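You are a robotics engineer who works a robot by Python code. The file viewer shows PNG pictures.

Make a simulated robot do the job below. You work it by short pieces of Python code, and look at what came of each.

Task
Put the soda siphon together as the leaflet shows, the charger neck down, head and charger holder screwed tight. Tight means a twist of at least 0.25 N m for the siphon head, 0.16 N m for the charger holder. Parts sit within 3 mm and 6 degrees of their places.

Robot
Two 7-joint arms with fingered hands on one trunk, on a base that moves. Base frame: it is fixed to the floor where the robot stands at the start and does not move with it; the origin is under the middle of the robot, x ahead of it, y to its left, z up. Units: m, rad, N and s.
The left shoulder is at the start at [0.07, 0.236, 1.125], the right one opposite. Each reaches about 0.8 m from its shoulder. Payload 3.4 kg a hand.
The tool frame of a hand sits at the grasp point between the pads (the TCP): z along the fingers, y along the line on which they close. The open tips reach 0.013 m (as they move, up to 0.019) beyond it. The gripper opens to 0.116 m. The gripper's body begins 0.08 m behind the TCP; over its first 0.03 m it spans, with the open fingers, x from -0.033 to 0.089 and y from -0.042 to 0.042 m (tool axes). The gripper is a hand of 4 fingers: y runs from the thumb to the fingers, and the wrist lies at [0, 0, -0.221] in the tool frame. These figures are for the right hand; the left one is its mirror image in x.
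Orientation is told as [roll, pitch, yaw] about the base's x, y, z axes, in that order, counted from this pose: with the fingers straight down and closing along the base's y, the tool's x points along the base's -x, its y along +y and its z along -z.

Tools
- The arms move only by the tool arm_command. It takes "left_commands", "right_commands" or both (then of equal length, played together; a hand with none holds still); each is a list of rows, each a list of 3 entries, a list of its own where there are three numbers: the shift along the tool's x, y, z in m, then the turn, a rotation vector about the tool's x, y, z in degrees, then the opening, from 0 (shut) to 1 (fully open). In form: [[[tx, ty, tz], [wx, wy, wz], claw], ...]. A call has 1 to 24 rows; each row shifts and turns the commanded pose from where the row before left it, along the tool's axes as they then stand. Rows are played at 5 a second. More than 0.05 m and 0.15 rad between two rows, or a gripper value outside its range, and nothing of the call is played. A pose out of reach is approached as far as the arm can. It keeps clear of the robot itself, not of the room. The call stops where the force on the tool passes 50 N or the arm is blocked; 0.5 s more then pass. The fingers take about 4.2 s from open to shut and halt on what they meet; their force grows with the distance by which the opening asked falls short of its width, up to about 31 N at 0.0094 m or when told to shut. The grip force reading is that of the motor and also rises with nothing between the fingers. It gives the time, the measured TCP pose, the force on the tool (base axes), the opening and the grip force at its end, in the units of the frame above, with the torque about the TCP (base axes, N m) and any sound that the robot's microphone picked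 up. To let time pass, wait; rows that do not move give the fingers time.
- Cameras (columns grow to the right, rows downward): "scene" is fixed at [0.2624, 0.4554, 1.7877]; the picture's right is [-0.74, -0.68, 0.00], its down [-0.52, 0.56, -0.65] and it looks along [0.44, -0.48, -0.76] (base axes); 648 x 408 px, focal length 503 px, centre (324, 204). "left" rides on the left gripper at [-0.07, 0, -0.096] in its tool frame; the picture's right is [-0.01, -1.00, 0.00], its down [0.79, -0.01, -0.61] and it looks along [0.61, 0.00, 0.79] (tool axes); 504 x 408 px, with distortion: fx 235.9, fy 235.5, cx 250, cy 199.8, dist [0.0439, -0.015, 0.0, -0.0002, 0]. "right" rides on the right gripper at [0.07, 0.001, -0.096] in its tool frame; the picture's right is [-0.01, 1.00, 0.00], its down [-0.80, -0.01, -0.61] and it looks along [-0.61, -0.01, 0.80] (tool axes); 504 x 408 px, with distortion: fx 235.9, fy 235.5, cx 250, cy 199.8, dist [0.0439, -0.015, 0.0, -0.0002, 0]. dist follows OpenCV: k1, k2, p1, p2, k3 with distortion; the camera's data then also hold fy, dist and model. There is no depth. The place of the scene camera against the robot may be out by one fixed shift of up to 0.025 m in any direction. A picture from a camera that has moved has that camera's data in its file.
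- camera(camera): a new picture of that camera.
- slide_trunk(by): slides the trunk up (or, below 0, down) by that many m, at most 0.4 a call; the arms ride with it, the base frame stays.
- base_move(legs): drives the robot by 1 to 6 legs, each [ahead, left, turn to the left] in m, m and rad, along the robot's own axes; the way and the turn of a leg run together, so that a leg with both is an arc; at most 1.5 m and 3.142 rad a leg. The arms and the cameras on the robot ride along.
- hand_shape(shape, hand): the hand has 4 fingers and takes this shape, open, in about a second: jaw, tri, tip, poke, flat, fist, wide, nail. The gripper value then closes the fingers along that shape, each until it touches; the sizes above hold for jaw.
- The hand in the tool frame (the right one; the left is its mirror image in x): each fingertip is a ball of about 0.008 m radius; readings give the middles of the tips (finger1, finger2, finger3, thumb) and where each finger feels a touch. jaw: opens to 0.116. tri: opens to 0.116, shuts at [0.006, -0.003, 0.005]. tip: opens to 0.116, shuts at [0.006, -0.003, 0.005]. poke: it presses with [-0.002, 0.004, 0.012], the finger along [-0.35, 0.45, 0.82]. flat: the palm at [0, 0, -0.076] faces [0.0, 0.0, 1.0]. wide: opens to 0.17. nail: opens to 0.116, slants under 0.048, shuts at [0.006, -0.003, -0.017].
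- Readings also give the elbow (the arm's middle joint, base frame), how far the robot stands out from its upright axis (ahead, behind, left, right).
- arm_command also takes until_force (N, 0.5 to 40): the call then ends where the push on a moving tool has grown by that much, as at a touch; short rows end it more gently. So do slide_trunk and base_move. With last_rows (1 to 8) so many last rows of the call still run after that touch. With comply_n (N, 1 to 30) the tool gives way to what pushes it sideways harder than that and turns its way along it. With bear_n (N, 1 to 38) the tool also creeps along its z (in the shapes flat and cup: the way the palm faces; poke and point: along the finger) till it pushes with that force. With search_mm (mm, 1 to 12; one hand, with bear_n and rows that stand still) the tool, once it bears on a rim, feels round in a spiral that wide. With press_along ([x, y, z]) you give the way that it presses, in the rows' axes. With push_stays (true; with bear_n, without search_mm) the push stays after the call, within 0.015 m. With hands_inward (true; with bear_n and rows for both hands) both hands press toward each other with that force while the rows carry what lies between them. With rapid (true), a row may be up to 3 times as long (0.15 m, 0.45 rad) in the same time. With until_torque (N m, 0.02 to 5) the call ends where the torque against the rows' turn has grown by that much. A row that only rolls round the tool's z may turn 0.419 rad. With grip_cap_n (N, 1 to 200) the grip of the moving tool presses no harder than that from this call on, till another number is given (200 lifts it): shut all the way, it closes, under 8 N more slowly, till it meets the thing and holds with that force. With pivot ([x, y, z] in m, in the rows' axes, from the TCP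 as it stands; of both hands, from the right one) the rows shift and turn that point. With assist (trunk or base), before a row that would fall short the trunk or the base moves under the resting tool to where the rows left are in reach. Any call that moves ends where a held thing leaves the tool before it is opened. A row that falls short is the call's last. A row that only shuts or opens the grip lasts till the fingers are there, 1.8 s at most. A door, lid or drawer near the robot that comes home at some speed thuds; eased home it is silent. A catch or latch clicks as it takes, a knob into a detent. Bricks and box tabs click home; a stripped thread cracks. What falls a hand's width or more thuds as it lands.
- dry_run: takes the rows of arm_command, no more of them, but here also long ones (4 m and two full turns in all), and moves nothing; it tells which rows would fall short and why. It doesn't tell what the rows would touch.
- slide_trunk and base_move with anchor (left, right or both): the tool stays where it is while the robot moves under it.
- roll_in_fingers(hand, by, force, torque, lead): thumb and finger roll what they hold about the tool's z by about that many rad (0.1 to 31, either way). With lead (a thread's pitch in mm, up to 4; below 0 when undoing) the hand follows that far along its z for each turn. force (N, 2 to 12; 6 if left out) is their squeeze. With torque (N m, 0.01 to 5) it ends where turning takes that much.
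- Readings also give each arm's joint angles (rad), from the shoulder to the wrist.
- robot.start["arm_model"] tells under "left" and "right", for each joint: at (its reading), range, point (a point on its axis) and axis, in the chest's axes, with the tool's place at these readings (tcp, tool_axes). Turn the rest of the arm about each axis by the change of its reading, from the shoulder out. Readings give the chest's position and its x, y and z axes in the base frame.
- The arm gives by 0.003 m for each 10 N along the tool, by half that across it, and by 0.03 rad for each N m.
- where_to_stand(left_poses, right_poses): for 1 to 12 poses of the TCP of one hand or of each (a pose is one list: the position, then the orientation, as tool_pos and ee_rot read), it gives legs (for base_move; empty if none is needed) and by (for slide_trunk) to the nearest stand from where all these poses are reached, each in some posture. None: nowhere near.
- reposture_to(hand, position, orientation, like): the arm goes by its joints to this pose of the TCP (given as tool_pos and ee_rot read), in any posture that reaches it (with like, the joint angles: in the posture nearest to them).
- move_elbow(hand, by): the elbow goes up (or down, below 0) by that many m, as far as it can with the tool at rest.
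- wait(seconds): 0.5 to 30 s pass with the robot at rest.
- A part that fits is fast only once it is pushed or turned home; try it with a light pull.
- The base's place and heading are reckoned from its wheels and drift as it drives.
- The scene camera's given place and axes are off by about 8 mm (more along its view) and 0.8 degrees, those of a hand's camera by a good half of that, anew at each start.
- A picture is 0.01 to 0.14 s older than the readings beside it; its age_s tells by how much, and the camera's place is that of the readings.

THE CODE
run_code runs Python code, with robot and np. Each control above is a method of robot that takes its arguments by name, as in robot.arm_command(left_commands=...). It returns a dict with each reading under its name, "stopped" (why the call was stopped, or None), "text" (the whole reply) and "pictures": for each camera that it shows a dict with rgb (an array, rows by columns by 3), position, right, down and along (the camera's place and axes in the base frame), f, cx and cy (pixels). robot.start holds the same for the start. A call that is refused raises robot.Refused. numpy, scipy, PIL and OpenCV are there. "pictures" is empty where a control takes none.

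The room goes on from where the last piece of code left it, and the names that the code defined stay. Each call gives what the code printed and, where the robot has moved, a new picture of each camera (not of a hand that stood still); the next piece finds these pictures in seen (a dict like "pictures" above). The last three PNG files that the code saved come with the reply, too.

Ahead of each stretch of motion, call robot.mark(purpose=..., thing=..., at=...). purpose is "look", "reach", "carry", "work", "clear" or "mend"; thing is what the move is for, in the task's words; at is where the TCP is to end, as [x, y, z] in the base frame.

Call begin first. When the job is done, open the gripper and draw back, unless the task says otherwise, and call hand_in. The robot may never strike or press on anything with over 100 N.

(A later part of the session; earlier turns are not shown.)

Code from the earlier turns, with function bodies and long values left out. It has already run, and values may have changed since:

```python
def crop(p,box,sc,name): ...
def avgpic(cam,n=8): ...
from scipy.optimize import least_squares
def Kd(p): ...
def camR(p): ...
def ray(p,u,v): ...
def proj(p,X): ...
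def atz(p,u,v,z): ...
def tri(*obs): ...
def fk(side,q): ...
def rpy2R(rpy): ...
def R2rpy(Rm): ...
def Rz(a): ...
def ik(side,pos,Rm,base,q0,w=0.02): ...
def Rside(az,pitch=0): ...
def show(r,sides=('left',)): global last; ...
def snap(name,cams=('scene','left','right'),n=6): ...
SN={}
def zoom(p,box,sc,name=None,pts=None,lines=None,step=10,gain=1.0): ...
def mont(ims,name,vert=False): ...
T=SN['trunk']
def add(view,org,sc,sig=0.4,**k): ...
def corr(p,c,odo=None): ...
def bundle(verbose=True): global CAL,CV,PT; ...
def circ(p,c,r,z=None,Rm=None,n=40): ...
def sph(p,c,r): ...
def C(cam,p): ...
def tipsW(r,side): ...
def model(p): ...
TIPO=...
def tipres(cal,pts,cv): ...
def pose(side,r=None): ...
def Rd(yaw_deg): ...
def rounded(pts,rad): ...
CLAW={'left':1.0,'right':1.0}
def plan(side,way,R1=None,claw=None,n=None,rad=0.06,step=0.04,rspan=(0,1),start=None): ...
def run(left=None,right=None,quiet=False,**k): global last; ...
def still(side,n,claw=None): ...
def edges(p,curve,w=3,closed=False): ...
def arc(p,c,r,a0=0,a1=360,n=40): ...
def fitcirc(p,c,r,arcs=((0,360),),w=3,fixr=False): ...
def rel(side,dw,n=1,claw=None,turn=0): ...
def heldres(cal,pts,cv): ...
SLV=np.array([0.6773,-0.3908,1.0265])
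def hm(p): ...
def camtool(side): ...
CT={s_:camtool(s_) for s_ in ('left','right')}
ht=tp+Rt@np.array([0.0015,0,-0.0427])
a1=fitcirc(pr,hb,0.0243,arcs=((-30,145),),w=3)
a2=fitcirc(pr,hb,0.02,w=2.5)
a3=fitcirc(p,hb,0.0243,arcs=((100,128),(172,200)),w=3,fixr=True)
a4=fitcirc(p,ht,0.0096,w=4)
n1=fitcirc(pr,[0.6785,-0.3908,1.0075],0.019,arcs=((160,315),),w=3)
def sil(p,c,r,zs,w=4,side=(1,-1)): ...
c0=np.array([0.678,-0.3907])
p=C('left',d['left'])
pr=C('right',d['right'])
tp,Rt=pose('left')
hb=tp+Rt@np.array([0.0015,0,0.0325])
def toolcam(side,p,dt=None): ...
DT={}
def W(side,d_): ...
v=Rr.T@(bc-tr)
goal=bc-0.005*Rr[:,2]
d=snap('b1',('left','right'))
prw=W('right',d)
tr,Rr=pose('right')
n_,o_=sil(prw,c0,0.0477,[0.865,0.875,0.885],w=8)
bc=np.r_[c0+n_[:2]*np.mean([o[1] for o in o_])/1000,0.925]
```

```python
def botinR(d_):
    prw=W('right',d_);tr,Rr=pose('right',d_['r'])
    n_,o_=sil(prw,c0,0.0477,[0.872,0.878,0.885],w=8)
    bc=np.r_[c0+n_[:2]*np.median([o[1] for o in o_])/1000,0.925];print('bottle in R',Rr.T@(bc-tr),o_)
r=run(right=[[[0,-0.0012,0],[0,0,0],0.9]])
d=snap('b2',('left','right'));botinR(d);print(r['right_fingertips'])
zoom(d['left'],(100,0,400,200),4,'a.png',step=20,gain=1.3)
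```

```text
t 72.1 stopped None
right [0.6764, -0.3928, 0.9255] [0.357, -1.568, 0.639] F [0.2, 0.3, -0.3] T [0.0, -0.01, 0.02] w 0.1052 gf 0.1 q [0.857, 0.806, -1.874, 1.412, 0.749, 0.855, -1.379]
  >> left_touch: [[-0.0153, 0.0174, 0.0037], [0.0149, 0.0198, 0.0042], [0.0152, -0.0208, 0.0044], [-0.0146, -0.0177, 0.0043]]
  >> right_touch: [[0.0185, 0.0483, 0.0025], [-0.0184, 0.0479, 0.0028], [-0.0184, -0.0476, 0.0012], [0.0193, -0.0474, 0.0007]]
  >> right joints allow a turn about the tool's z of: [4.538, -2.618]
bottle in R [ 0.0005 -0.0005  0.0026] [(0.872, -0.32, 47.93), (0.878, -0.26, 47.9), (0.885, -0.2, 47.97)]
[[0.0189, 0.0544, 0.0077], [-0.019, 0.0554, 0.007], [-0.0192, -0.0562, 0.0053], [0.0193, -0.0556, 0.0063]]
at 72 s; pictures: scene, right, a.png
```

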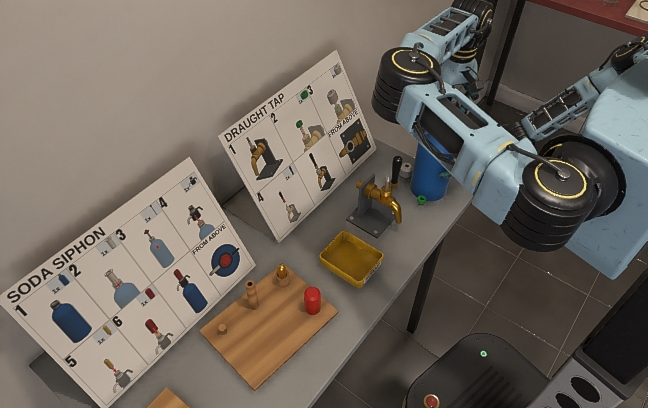

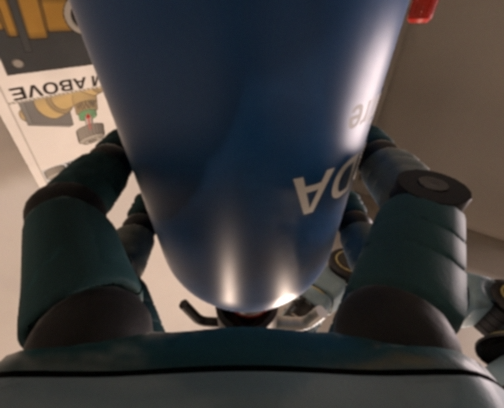

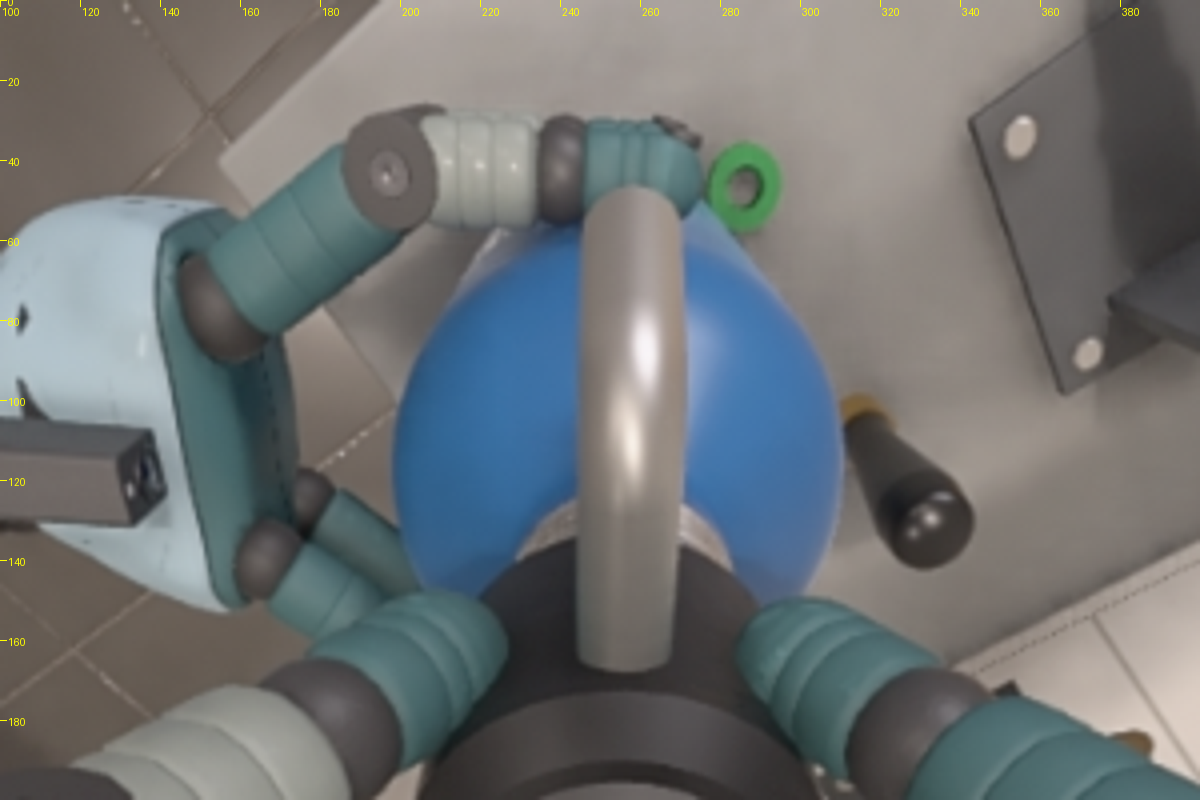

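```python
r=run(right=still('right',3,0.0),grip_cap_n=25)
d=snap('b3');botinR(d);print(r['right_fingertips'])
def neckfit(d_,show_=False):
    q=dict(PH5);q['rgb']=d_['left']['rgb']
    a=fitcirc(q,[0.678,-0.3907,0.962],0.0473,arcs=((70,120),(180,230)),w=4,fixr=True)
    b=fitcirc(q,[0.678,-0.3907,1.007],0.019,arcs=((85,112),(190,215)),w=4,fixr=True)
    print('shoulder',a,'neck',b);return q,a,b
PH5=W('left',SN['h5'])
for k in ['h5','b2','b3']: q,a,b=neckfit(SN[k])
hbf=fitcirc(q,hb,0.0243,arcs=((100,128),(172,200)),w=3,fixr=True);print('head bottom',hbf)
zoom(q,(180,30,330,230),5,'a.png',gain=1.4,lines=[circ(q,a[0],a[1]),circ(q,b[0],b[1]),circ(q,hbf[0],hbf[1])])
zoom(d['right'],(170,270,340,345),8,'b.png',gain=1.6)
```

```text
t 73.5 stopped None
right [0.6765, -0.3929, 0.9255] [0.217, -1.571, 0.782] F [-0.1, 0.3, -0.4] T [0.02, 0.02, 0.04] w 0.0987 gf 24.4 q [0.857, 0.806, -1.876, 1.41, 0.747, 0.857, -1.379]
  >> left_mean force: [0.11, 0.03, -1.47]
  >> left_touch: [[-0.0152, 0.017, 0.0042], [0.015, 0.0198, 0.0037], [0.0151, -0.0208, 0.0034], [-0.0156, -0.018, 0.0037]]
  >> right_mean force: [0.96, -0.3, -0.03]
  >> right_touch: [[0.0191, 0.0478, 0.0043], [-0.0186, 0.0487, 0.0042], [-0.0195, -0.0473, 0.0013], [0.0192, -0.0489, 0.0009]]
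  >> right joints allow a turn about the tool's z of: [4.538, -2.618]
bottle in R [ 0.0005 -0.0003  0.0027] [(0.872, -0.32, 47.9), (0.878, -0.28, 47.89), (0.885, -0.23, 47.94)]
[[0.0184, 0.0517, 0.0073], [-0.0191, 0.0523, 0.0069], [-0.0197, -0.0525, 0.007], [0.0191, -0.0534, 0.0057]]
shoulder (array([ 0.6772, -0.3903,  0.962 ]), 0.0473, 0.00016) neck (array([ 0.6778, -0.3905,  1.007 ]), 0.019, 0.00012)
shoulder (array([ 0.6771, -0.3903,  0.962 ]), 0.0473, 0.00023) neck (array([ 0.6777, -0.3904,  1.007 ]), 0.019, 0.00014)
shoulder (array([ 0.677 , -0.3902,  0.962 ]), 0.0473, 0.00022) neck (array([ 0.6777, -0.3904,  1.007 ]), 0.019, 0.00014)
head bottom (array([ 0.6782, -0.3928,  1.0352]), 0.0243, 6e-05)
at 73 s; pictures: scene, right, a.png, b.png
```

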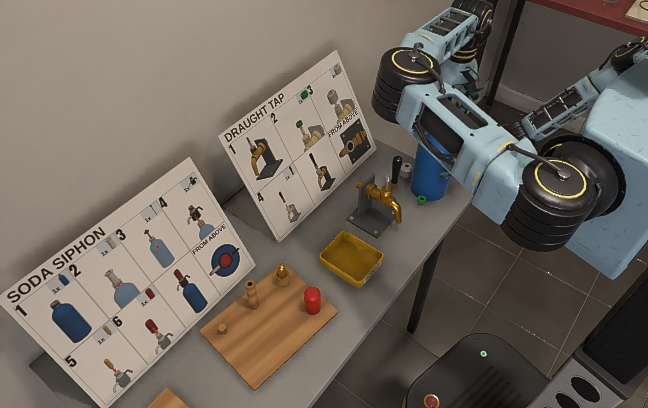

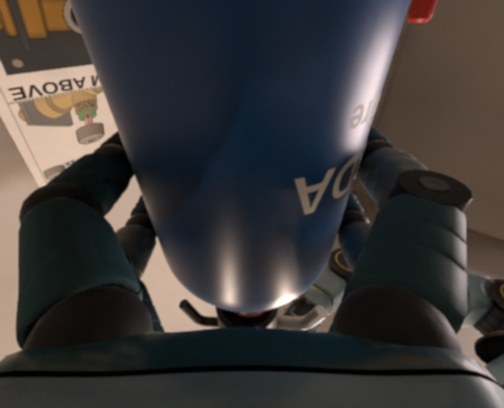

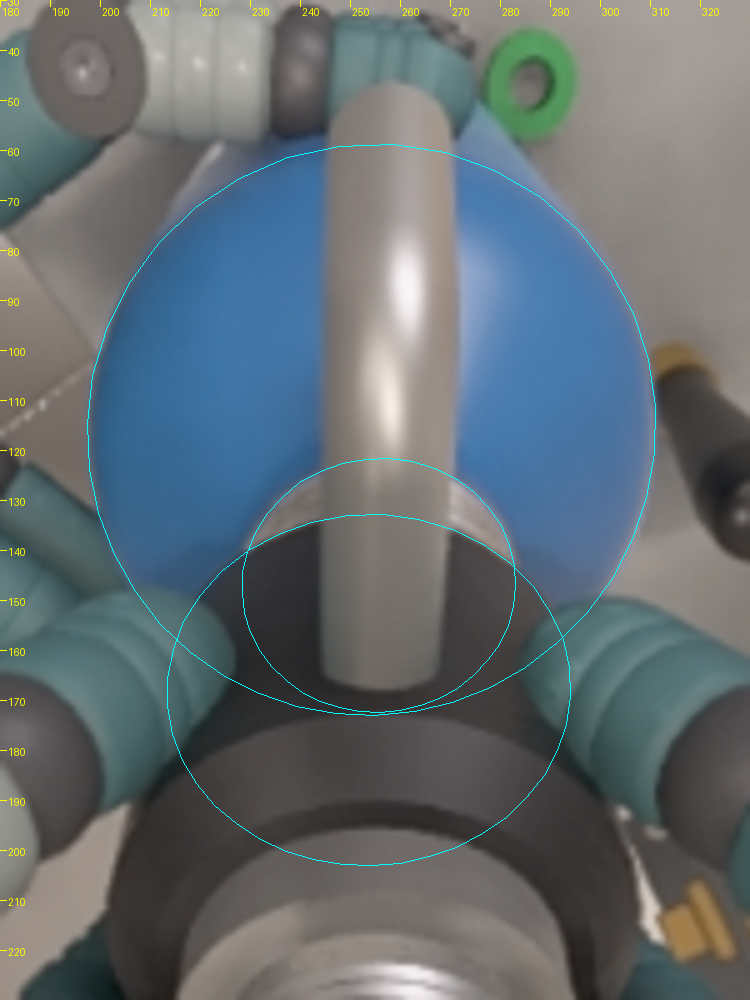

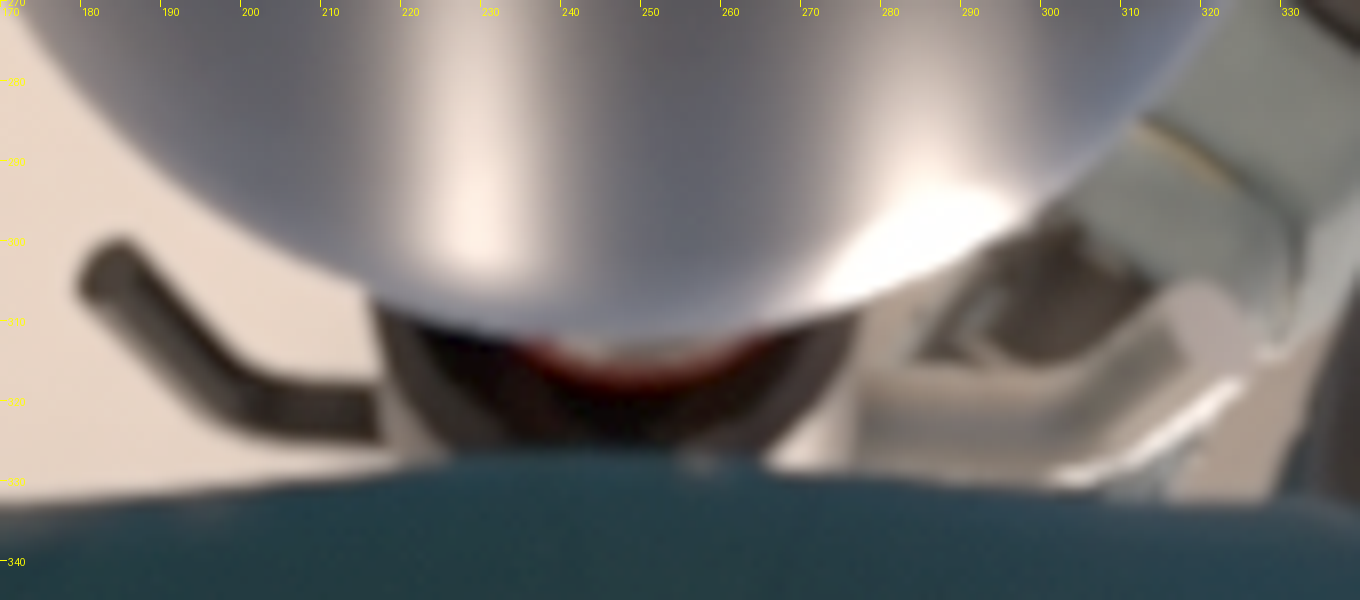

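```python
robot.mark(purpose='carry',thing='siphon head',at=[0.677,-0.391,1.048])
r=run(rel('left',(-0.0004,0.0016,-0.003),2))
d=snap('h6',('left','right'))
def headalign(d_):
    q=W('left',d_);tp,Rt=pose('left',d_['r']);hb=tp+Rt@np.array([0.0015,0,0.0325])
    b=fitcirc(q,[0.678,-0.3907,1.007],0.019,arcs=((85,112),(190,215)),w=3,fixr=True)
    a=fitcirc(q,[0.678,-0.3907,0.962],0.0473,arcs=((70,120),(180,230)),w=4,fixr=True)
    h=fitcirc(q,hb,0.0243,arcs=((100,128),(172,200)),w=3,fixr=True);print('neck',b,'shoulder',a,'head',h,'neck-head',b[0]-h[0])
    mont([zoom(q,(200,100,310,180),7,gain=1.4,lines=[circ(q,b[0],b[1]),circ(q,h[0],h[1])]),zoom(d_['right'],(200,280,300,340),8,gain=1.6)],'a.png')
headalign(d)
```

```text
t 74.5 stopped None
left [0.6753, -0.3913, 1.0646] [-0.004, 0.003, 2.618] F [-0.1, 0.1, -0.7] T [0.03, 0.01, 0.01] w 0.0316 gf 20.1 q [1.628, 0.019, -1.696, 1.344, -1.494, 1.463, 2.513]
  >> left_touch: [[-0.0145, 0.0169, 0.0042], [0.0153, 0.0202, 0.0042], [0.0152, -0.0206, 0.0041], [-0.0154, -0.0189, 0.0042]]
  >> right_touch: [[0.0193, 0.0485, 0.0039], [-0.0188, 0.048, 0.0042], [-0.0184, -0.0475, 0.0012], [0.0195, -0.0482, 0.0012]]
  >> left joints allow a turn about the tool's z of: [5.411, -0.524]
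neck (array([ 0.6781, -0.3916,  1.007 ]), 0.019, 0.00043) shoulder (array([ 0.6762, -0.3902,  0.962 ]), 0.0473, 0.00014) head (array([ 0.6767, -0.3912,  1.0321]), 0.0243, 6e-05) neck-head [ 0.0014 -0.0004 -0.0251]
at 74 s; pictures: scene, right, left, a.png
```

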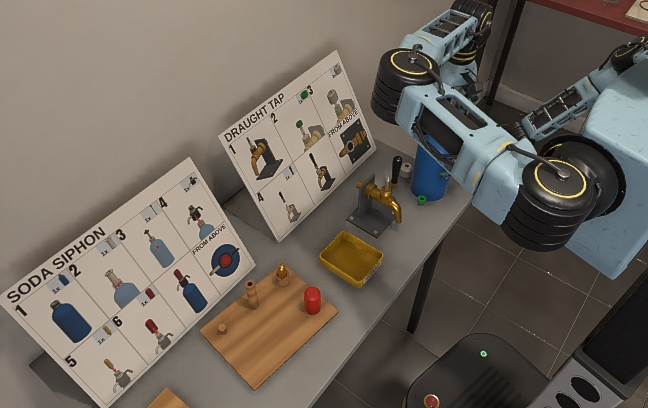

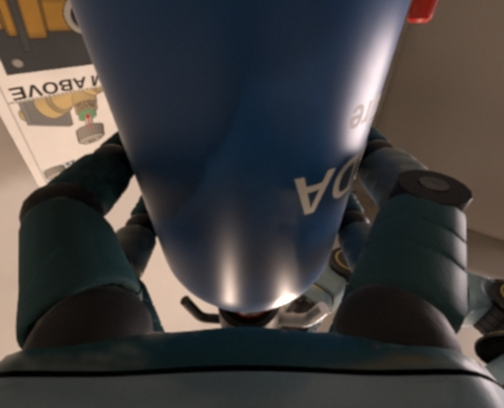

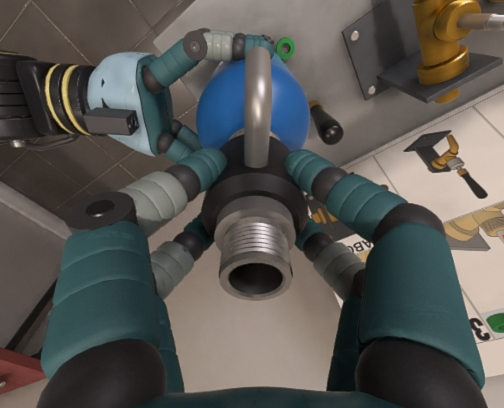

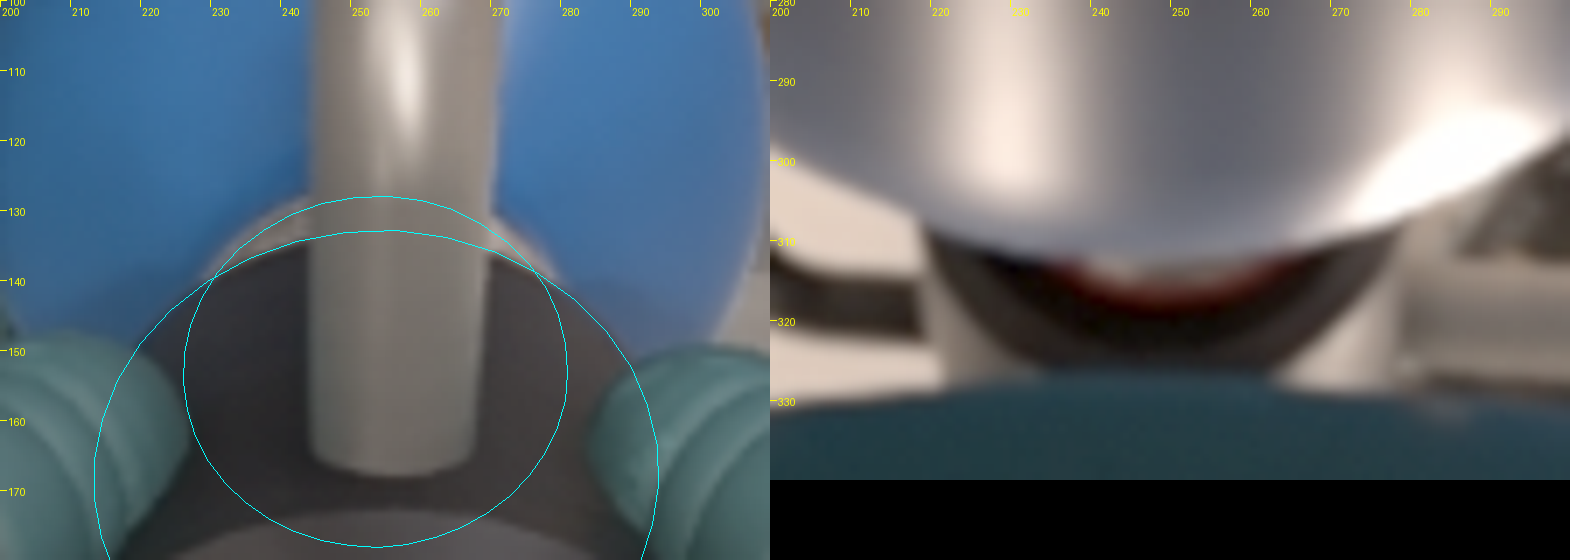

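```python
c=CLAW['left']
r=run([[[0,0,0.0015],[0,0,0],c]]*16,until_force=4.0,grip_cap_n=24);show(r,('right',))
d=snap('h7',('left','right'))
headalign(d)
```

```text
t 77.9 stopped stopped in row 15 (left hand): the force on the tool changed by as much as was asked; the commanded pose now lies on the row's line, as far along as the tool got
left [0.6764, -0.3918, 1.0459] [-0.004, 0.003, 2.618] F [-1.6, 1.4, 0.4] T [0.02, -0.02, 0.01] w 0.0312 gf 23.7 q [1.6, 0.014, -1.719, 1.335, -1.513, 1.435, 2.512]
  >> left_touch: [[-0.0144, 0.0173, 0.0037], [0.0151, 0.0194, 0.0041], [0.0153, -0.0214, 0.0043], [-0.0152, -0.0185, 0.004]]
  >> right_touch: [[0.0186, 0.0482, 0.0037], [-0.0195, 0.047, 0.0033], [-0.0186, -0.0478, 0.0007], [0.0184, -0.048, 0.0019]]
  >> left joints allow a turn about the tool's z of: [5.411, -0.524]
  >> stopped in row 15 (left hand): the force on the tool changed by as much as was asked; the commanded pose now lies on the row's line, as far along as the tool got
t 77.9 stopped stopped in row 15 (left hand): the force on the tool changed by as much as was asked; the commanded pose now lies on the row's line, as far along as the tool got
right [0.6763, -0.3932, 0.9255] [1.249, -1.571, -0.254] F [0.6, -1.1, -0.2] T [0.07, -0.01, 0.0] w 0.0986 gf 25.2 q [0.857, 0.806, -1.876, 1.408, 0.749, 0.857, -1.377]
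neck (array([ 0.6767, -0.3921,  1.007 ]), 0.019, 0.00017) shoulder (array([ 0.6772, -0.3913,  0.962 ]), 0.0473, 0.00018) head (array([ 0.6778, -0.3916,  1.0134]), 0.0243, 6e-05) neck-head [-0.0011 -0.0004 -0.0064]
at 78 s; pictures: scene, right, left, a.png
```

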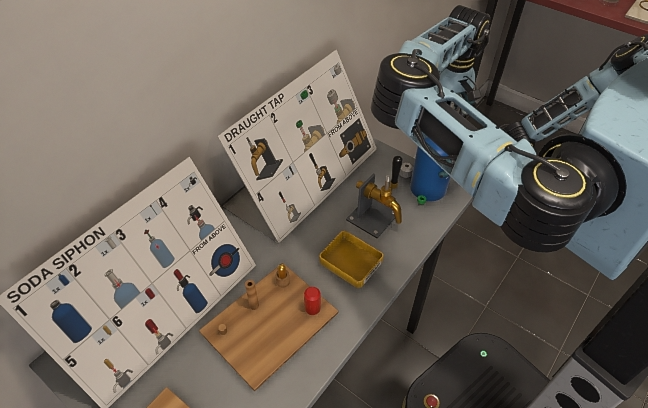

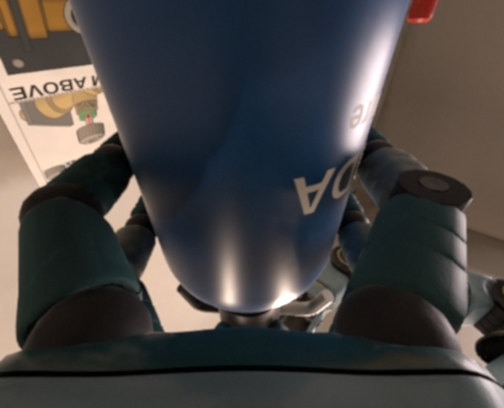

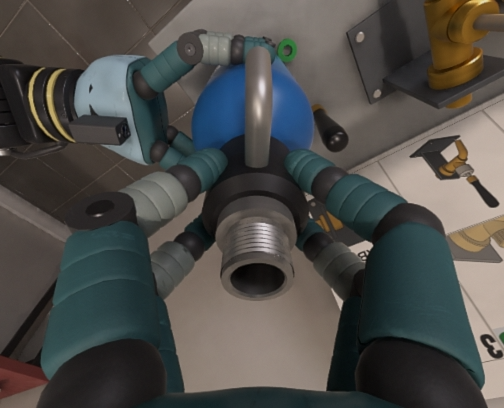

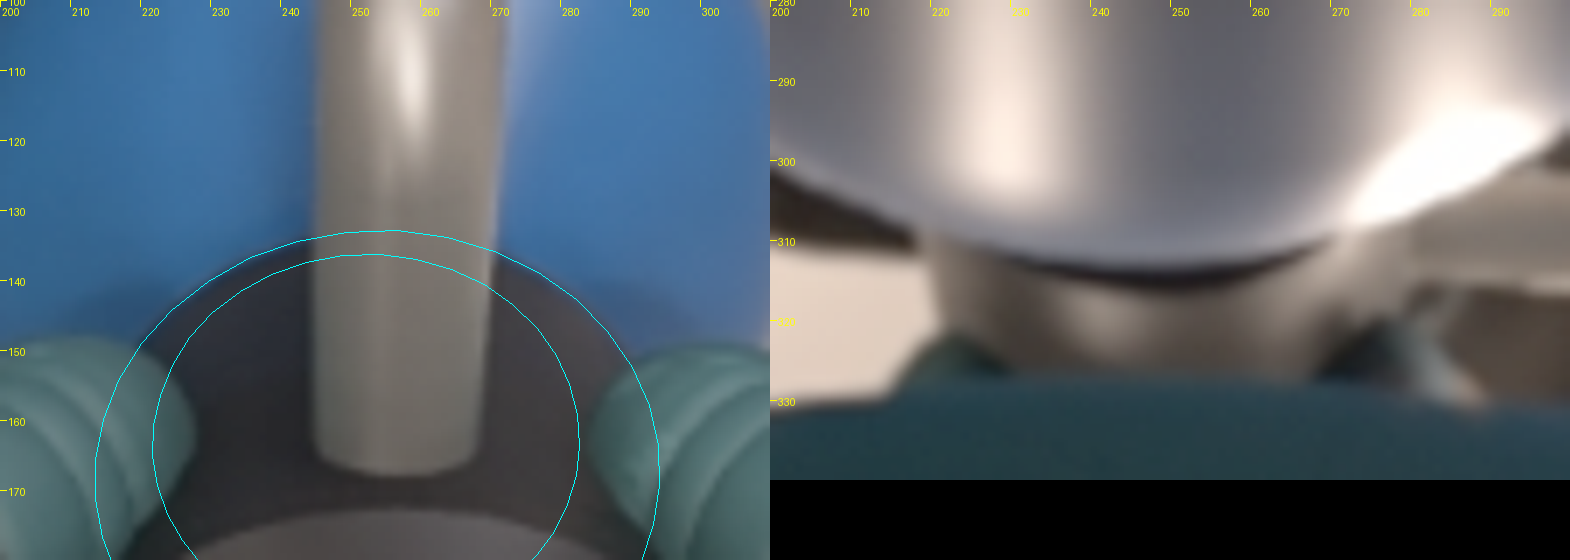

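```python
robot.mark(purpose='work',thing='siphon head',at=[0.677,-0.391,1.042])
PIV=[0.0014,-0.0003,0]
r=run([[[0,0,0],[0,0,8],c]]*12,bear_n=5,until_torque=0.15,pivot=PIV);show(r,('right',))
d=snap('h8',('left','right'))
```

```text
t 81.0 stopped None
left [0.6779, -0.3907, 1.0455] [-0.002, -0.002, 0.941] F [-1.6, 3.0, 4.0] T [0.01, 0.03, 0.05] w 0.0312 gf 24.1 q [1.58, 0.017, -1.698, 1.326, -1.536, 1.449, 0.826]
  >> left_touch: [[-0.0156, 0.0163, 0.0032], [0.0151, 0.0202, 0.0038], [0.0149, -0.0204, 0.0043], [-0.0151, -0.0179, 0.0036]]
  >> right_touch: [[0.0196, 0.0477, 0.0037], [-0.0186, 0.0468, 0.0036], [-0.0191, -0.049, 0.0008], [0.0187, -0.0482, 0.0012]]
  >> left joints allow a turn about the tool's z of: [3.665, -2.094]
t 81.0 stopped None
right [0.676, -0.3932, 0.9247] [1.301, -1.569, -0.306] F [1.4, -3.4, 1.6] T [0.11, 0.06, -0.1] w 0.0986 gf 24.9 q [0.857, 0.806, -1.874, 1.408, 0.75, 0.857, -1.377]
at 81 s; pictures: scene, left
```

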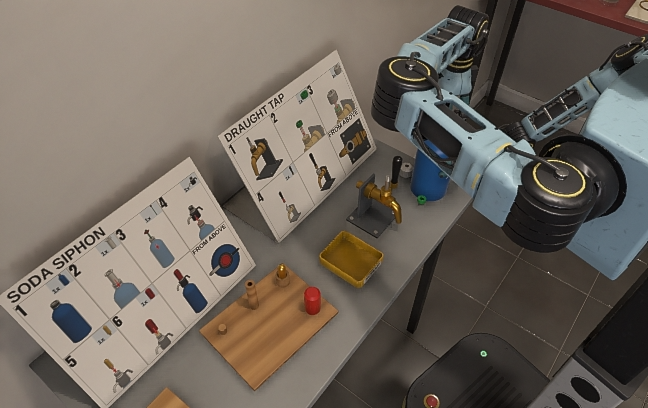

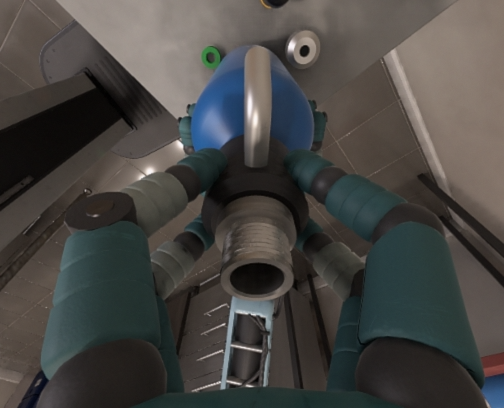

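```python
rows=rel('left',(-0.0004,0.0008,0),3,turn=25.2)+[[[0,0,0],[0,0,8.4],c]]*21
r=run(rows,bear_n=5,until_torque=0.15,pivot=PIV);show(r,('right',))
d=snap('h9',('left','right'))
```

```text
t 86.4 stopped None
left [0.6775, -0.3925, 1.0438] [0.0, 0.005, -2.579] F [0.8, 0.2, 3.9] T [-0.02, -0.01, 0.02] w 0.0313 gf 25.0 q [1.559, 0.014, -1.676, 1.325, -1.562, 1.466, -2.69]
  >> left_touch: [[-0.0148, 0.0162, 0.004], [0.0153, 0.0185, 0.0049], [0.0156, -0.021, 0.0042], [-0.0156, -0.0167, 0.0026]]
  >> right_touch: [[0.0188, 0.0481, 0.0037], [-0.0191, 0.0478, 0.0039], [-0.0187, -0.0479, 0.001], [0.019, -0.0474, 0.0013]]
  >> left joints allow a turn about the tool's z of: [0.175, -5.585]
t 86.4 stopped None
right [0.6766, -0.3938, 0.9257] [-0.287, -1.571, 1.282] F [0.6, -1.7, 0.0] T [0.03, -0.04, -0.03] w 0.0993 gf 25.3 q [0.855, 0.806, -1.874, 1.41, 0.75, 0.855, -1.381]
at 86 s; pictures: scene, right, left
```

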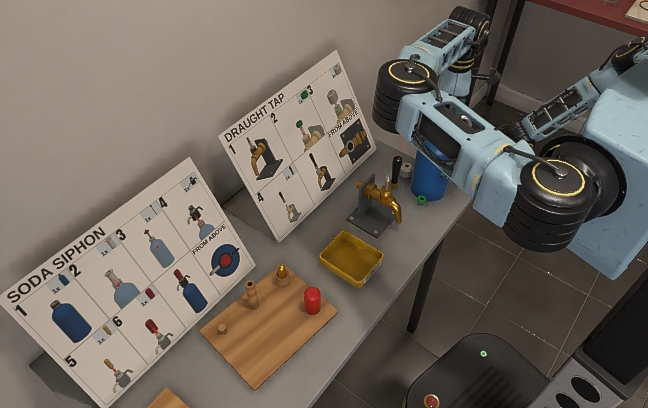

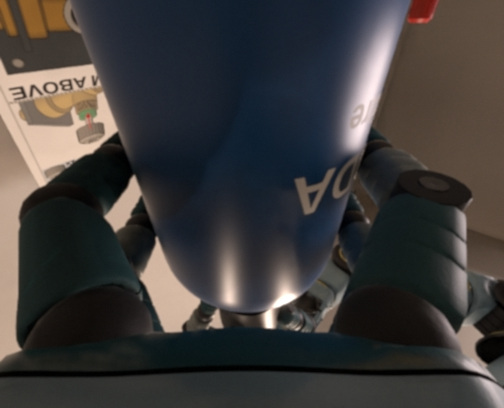

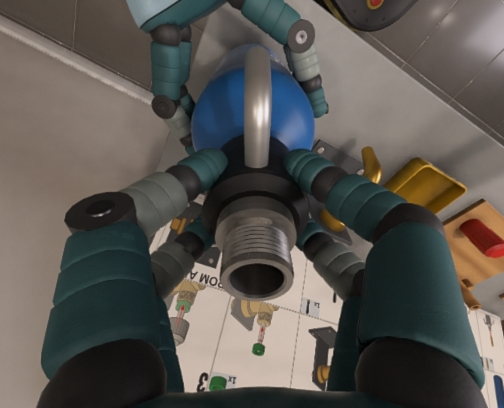

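```python
def headtop(d_,z,name='a.png'):
    q=W('left',d_);tp,Rt=pose('left',d_['r'])
    f=fitcirc(q,[0.6775,-0.391,z],0.0097,w=6);print('head top',f,'tool',Rt.T@(f[0]-tp))
    zoom(q,(100,60,410,330),3.5,name,gain=1.4,lines=[circ(q,f[0],f[1])],step=20);return f[0]
headtop(SN['h9'],1.0438+0.0427)
o=0.5
rows=[[[0,0,0],[0,0,0],o],[[0.0007,-0.0002,-0.014],[0,0,0],o],[[0.0007,-0.0001,-0.02],[0,0,0],o],[[0,0,0],[0,0,-8],o]]+[[[0,0,0],[0,0,-22.7],o]]*11+[[[0,0,0],[0,0,-12.3],o]]
r=run(rows)
d=snap('h10',('left','right'));HT=headtop(d,1.0865)
```

```text
head top (array([ 0.6773, -0.3918,  1.0865]), np.float64(0.00945), 4e-05) tool [ 0.0005 -0.0007 -0.0427]
t 90.9 stopped None
left [0.6773, -0.3898, 1.0764] [-0.006, 0.0, 2.135] F [0.4, 0.0, -0.3] T [0.03, 0.0, -0.02] w 0.0581 gf 0.0 q [1.672, 0.019, -1.709, 1.344, -1.449, 1.461, 2.028]
  >> right_touch: [[0.0188, 0.0482, 0.0035], [-0.0191, 0.048, 0.0039], [-0.0186, -0.048, 0.001], [0.0188, -0.048, 0.001]]
  >> left joints allow a turn about the tool's z of: [4.887, -1.047]
head top (array([ 0.6781, -0.3897,  1.0865]), np.float64(0.00962), 6e-05) tool [ 0.0003 -0.0008 -0.0101]
at 91 s; pictures: scene, right, left, a.png
```

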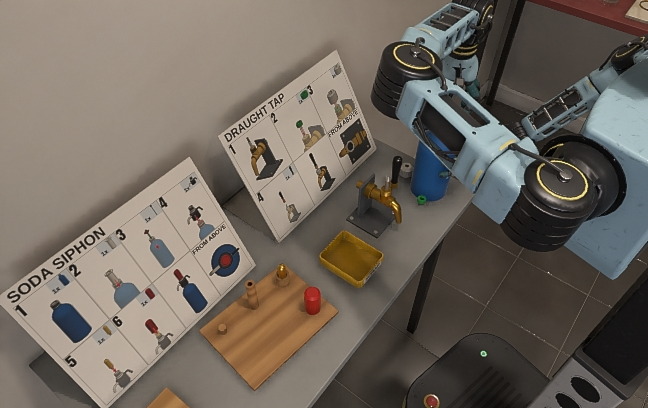

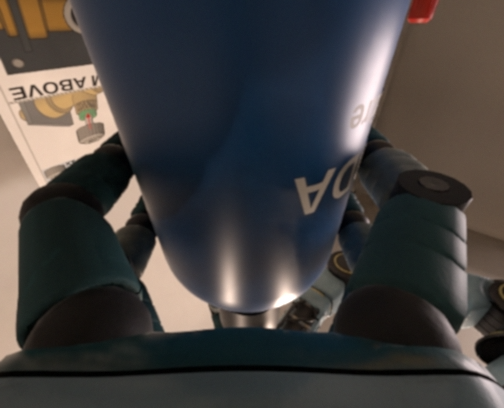

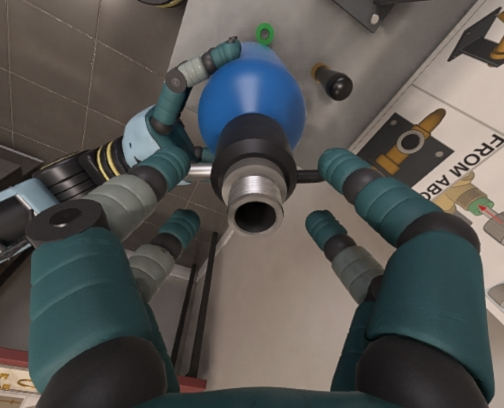

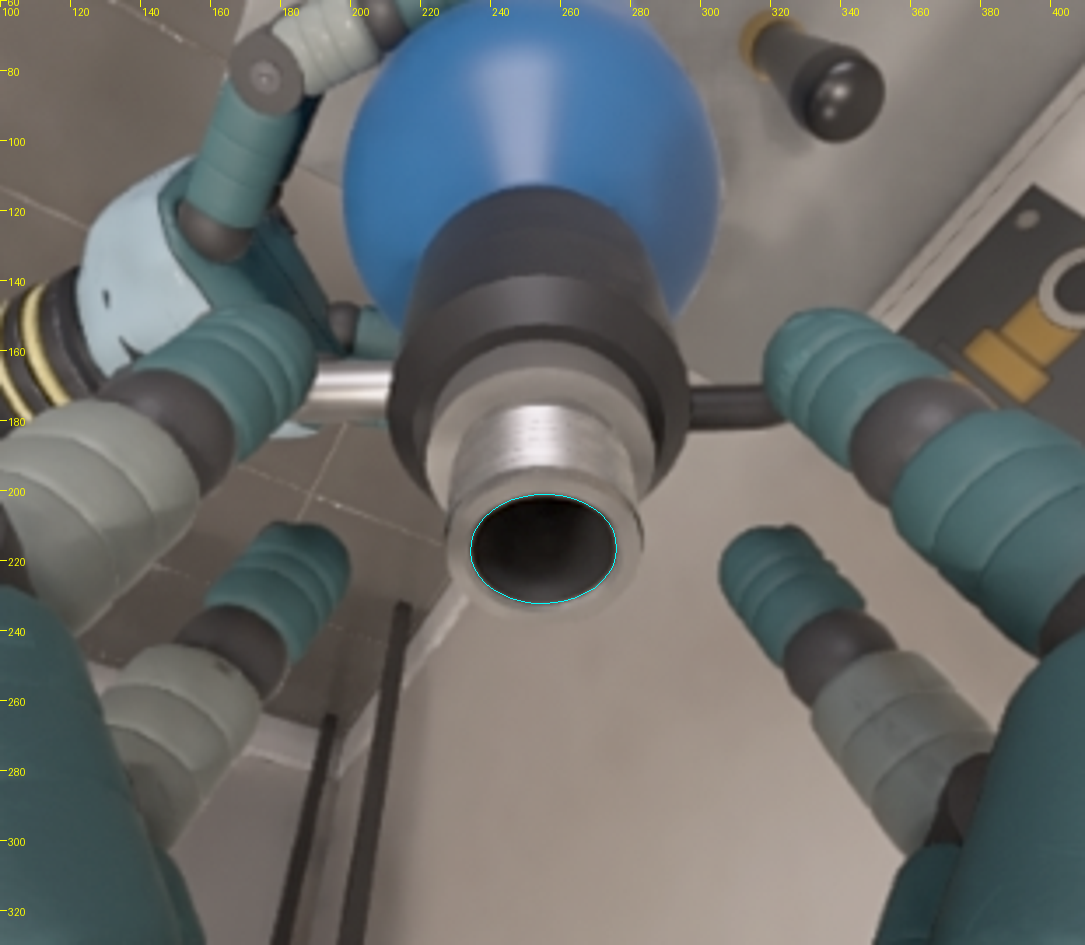

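```python
r=run([[[0,-0.0002,0.008],[0,0,0],o],[[0,-0.0002,0.012],[0,0,0],o],[[0,0,0.009],[0,0,0],o],[[0,0,0.004],[0,0,0],o]])
if np.linalg.norm(r['left_ft_force'])<3:
    r=run(still('left',3,0.0),grip_cap_n=24);print(r['left_fingertips'])
d=snap('h11',('left','right'));HT=headtop(d,1.0865)
```

```text
t 92.3 stopped None
left [0.6793, -0.3918, 1.0445] [-0.004, 0.0, 2.134] F [0.1, 0.2, 0.0] T [-0.02, -0.01, 0.05] w 0.0581 gf 0.0 q [1.618, 0.009, -1.751, 1.328, -1.487, 1.408, 2.023]
  >> right_touch: [[0.0189, 0.0482, 0.0028], [-0.0189, 0.0483, 0.0025], [-0.019, -0.0486, 0.0015], [0.0185, -0.0478, 0.0009]]
  >> left joints allow a turn about the tool's z of: [4.887, -1.047]
t 94.2 stopped None
left [0.6793, -0.3917, 1.044] [-0.003, 0.001, 2.134] F [-0.7, 0.1, -0.4] T [-0.11, 0.05, 0.0] w 0.0322 gf 24.1 q [1.616, 0.01, -1.751, 1.33, -1.487, 1.407, 2.023]
  >> left_mean force: [-0.13, -0.06, -0.12]
  >> left_touch: [[-0.0157, 0.0188, 0.0051], [0.0143, 0.019, 0.004], [0.0154, -0.0175, 0.0042], [-0.016, -0.0183, 0.003]]
  >> right_mean force: [-0.2, 0.01, 0.15]
  >> right_touch: [[0.0195, 0.0468, 0.003], [-0.0191, 0.0487, 0.0028], [-0.0181, -0.0478, 0.0005], [0.0191, -0.0484, 0.0007]]
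  >> left joints allow a turn about the tool's z of: [4.887, -1.047]
[[-0.0184, 0.022, 0.0039], [0.0189, 0.0217, 0.004], [0.0182, -0.0222, 0.0046], [-0.0187, -0.0213, 0.0027]]
head top (array([ 0.6802, -0.393 ,  1.0865]), np.float64(0.0098), 8e-05) tool [ 0.0016 -0.0002 -0.0425]
at 94 s; pictures: scene, right, left, a.png
```

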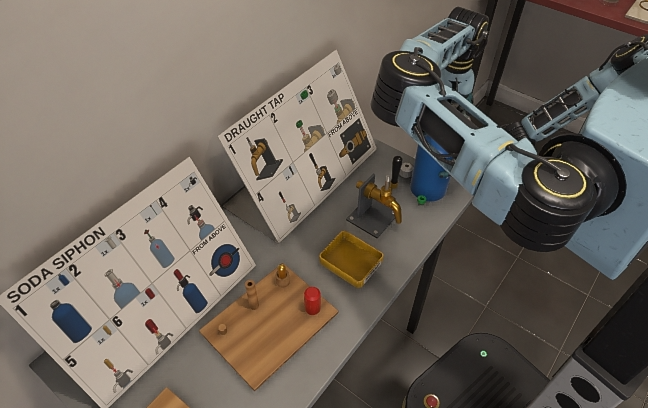

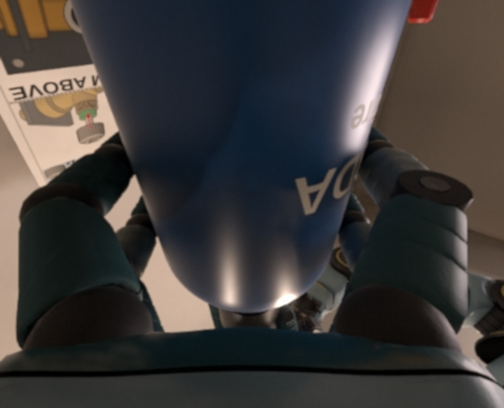

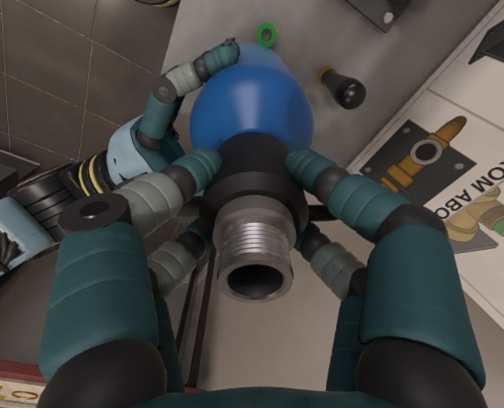

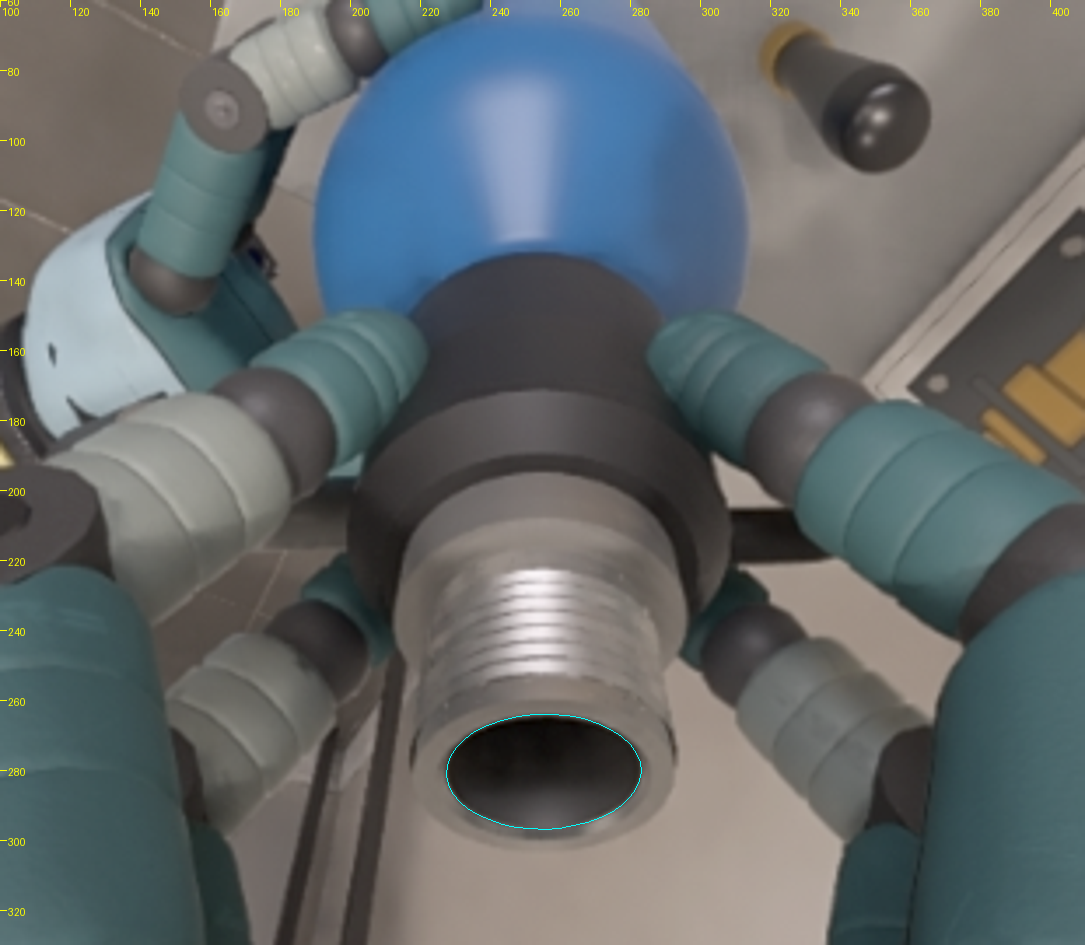

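```python
c=0.0
r=run([[[0,0,0],[0,0,8.4],c]]*24,bear_n=4,until_torque=0.15);show(r,('right',))
if not r['stopped']:
    r=run([[[0,0,0],[0,0,8.2],c]]*9,bear_n=4,until_torque=0.15);show(r,('right',))
d=snap('h12',('left','right'))
```

```text
t 99.7 stopped None
left [0.6774, -0.3916, 1.0416] [0.006, -0.002, -1.385] F [-2.2, 0.2, 3.8] T [0.12, 0.01, 0.04] w 0.0325 gf 24.2 q [1.571, 0.017, -1.702, 1.33, -1.546, 1.442, -1.496]
  >> left_touch: [[-0.0144, 0.0189, 0.0039], [0.0153, 0.0185, 0.0039], [0.0152, -0.0181, 0.0039], [-0.0151, -0.0183, 0.0025]]
  >> right_touch: [[0.0188, 0.0479, 0.0039], [-0.019, 0.048, 0.0038], [-0.0182, -0.048, 0.0009], [0.0191, -0.0476, 0.0005]]
  >> left joints allow a turn about the tool's z of: [1.396, -4.538]
t 99.7 stopped None
right [0.6768, -0.3938, 0.9257] [-0.787, -1.572, 1.782] F [1.8, 0.1, -0.4] T [0.02, -0.03, -0.02] w 0.0992 gf 25.2 q [0.855, 0.805, -1.874, 1.407, 0.75, 0.857, -1.379]
t 102.1 stopped None
left [0.6776, -0.3916, 1.0412] [0.002, 0.004, -2.67] F [-1.0, 1.2, 4.0] T [-0.06, -0.01, 0.06] w 0.0324 gf 23.9 q [1.562, 0.017, -1.691, 1.326, -1.555, 1.45, -2.782]
  >> left_touch: [[-0.0157, 0.0186, 0.0048], [0.0144, 0.0188, 0.0044], [0.0149, -0.0187, 0.0036], [-0.0163, -0.0185, 0.0039]]
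  >> right_touch: [[0.0187, 0.048, 0.0037], [-0.0195, 0.0479, 0.0028], [-0.0195, -0.0486, 0.0009], [0.0193, -0.0486, 0.0004]]
  >> left joints allow a turn about the tool's z of: [0.175, -5.76]
t 102.1 stopped None
right [0.6768, -0.3938, 0.9257] [-0.522, -1.57, 1.518] F [1.1, -1.0, 0.5] T [0.03, 0.01, -0.05] w 0.0992 gf 24.3 q [0.855, 0.805, -1.874, 1.407, 0.749, 0.857, -1.379]
at 102 s; pictures: scene, right, left
```

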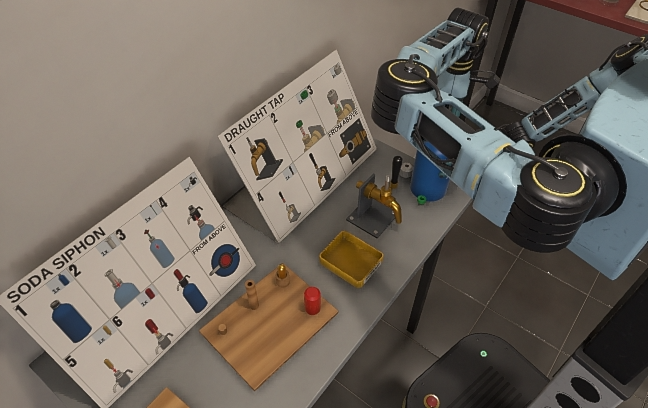

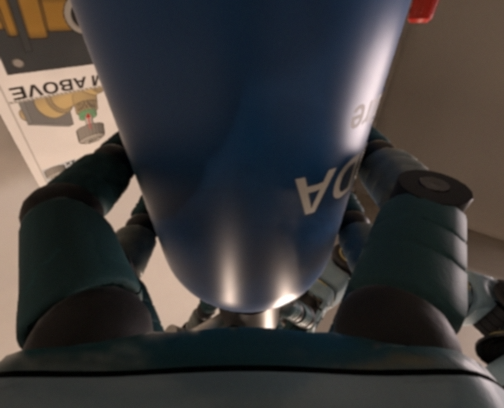

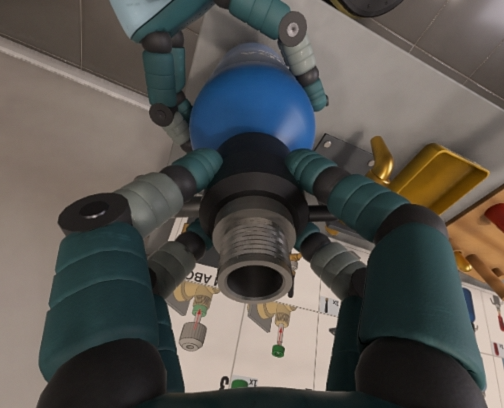

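```python
rows=[[[0,0,0],[0,0,0],o],[[0,0,-0.014],[0,0,0],o],[[0,0,-0.02],[0,0,0],o],[[0,0,0],[0,0,-8],o]]+[[[0,0,0],[0,0,-22.7],o]]*11+[[[0,0,0],[0,0,-12.3],o]]
r=run(rows)
d=snap('h13',('left',));HT=headtop(d,1.0838)
tp,Rt=pose('left');e=Rt.T@(HT-tp)
if np.abs(e[:2]).max()<0.003:
    r=run([[[0,0,0.008],[0,0,0],o],[[0,0,0.012],[0,0,0],o],[[0,0,0.009],[0,0,0],o],[[0,0,0.004],[0,0,0],o]])
    if np.linalg.norm(r['left_ft_force'])<3:
        r=run(still('left',3,0.0),grip_cap_n=24);print(r['left_fingertips'])
        if np.linalg.norm(r['left_mean force'])<4 and 0.029<r['left_grip_width']<0.035:
            r=run([[[0,0,0],[0,0,7],c]]*24,bear_n=4,until_torque=0.14);show(r,('right',))
d=snap('h14',('left','right'))
```

```text
t 106.7 stopped None
left [0.6782, -0.3908, 1.0744] [-0.003, 0.003, 2.048] F [-0.3, -0.1, -0.5] T [-0.02, 0.0, 0.0] w 0.0583 gf 0.0 q [1.684, 0.016, -1.737, 1.34, -1.426, 1.436, 1.93]
  >> right_touch: [[0.0186, 0.048, 0.0027], [-0.0195, 0.048, 0.0032], [-0.0186, -0.0477, 0.0011], [0.0189, -0.048, 0.0009]]
  >> left joints allow a turn about the tool's z of: [4.887, -1.047]
head top (array([ 0.679 , -0.3919,  1.0838]), np.float64(0.0099), 6e-05) tool [ 0.0013 -0.0002 -0.0094]
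t 108.0 stopped None
left [0.6775, -0.3914, 1.0405] [-0.004, 0.002, 2.041] F [0.2, 0.5, 0.0] T [-0.03, 0.03, 0.01] w 0.0583 gf 0.0 q [1.632, 0.009, -1.778, 1.332, -1.466, 1.382, 1.93]
  >> right_touch: [[0.019, 0.0475, 0.0031], [-0.0193, 0.0479, 0.0034], [-0.0195, -0.0483, 0.0001], [0.0193, -0.0471, 0.0015]]
  >> left joints allow a turn about the tool's z of: [4.887, -1.047]
t 109.9 stopped None
left [0.6777, -0.3913, 1.0405] [-0.002, 0.002, 2.041] F [1.9, -0.1, 0.1] T [-0.03, 0.05, -0.01] w 0.0312 gf 24.1 q [1.632, 0.009, -1.778, 1.332, -1.466, 1.382, 1.927]
  >> left_mean force: [0.27, -0.06, 0.0]
  >> left_touch: [[-0.0165, 0.0194, 0.0055], [0.0163, 0.0188, 0.0044], [0.0158, -0.0181, 0.0047], [-0.0175, -0.0169, 0.0042]]
  >> right_mean force: [0.03, 0.06, -0.19]
  >> right_touch: [[0.0187, 0.048, 0.0027], [-0.0194, 0.0483, 0.0029], [-0.0191, -0.0478, 0.0015], [0.0186, -0.0483, 0.0018]]
  >> left joints allow a turn about the tool's z of: [4.887, -1.047]
[[-0.019, 0.0219, 0.0039], [0.0192, 0.0229, 0.0047], [0.0188, -0.0209, 0.0043], [-0.0201, -0.0206, 0.0034]]
t 115.3 stopped None
left [0.6779, -0.3918, 1.041] [-0.001, 0.0, -0.891] F [0.8, -1.1, 2.6] T [-0.07, 0.02, 0.05] w 0.0312 gf 23.8 q [1.58, 0.014, -1.719, 1.325, -1.527, 1.428, -1.007]
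  >> left_touch: [[-0.0157, 0.019, 0.0051], [0.0157, 0.0196, 0.0053], [0.0161, -0.0189, 0.0044], [-0.016, -0.018, 0.0047]]
  >> right_touch: [[0.0188, 0.0487, 0.0039], [-0.0192, 0.0474, 0.0028], [-0.0196, -0.0478, 0.001], [0.0189, -0.0475, 0.0006]]
  >> left joints allow a turn about the tool's z of: [1.92, -4.014]
t 115.3 stopped None
right [0.6766, -0.3936, 0.9257] [-1.065, -1.571, 2.06] F [-0.4, 0.6, 0.4] T [0.08, -0.05, -0.01] w 0.0985 gf 25.1 q [0.853, 0.801, -1.874, 1.405, 0.75, 0.857, -1.381]
at 115 s; pictures: scene, right, left, a.png
```

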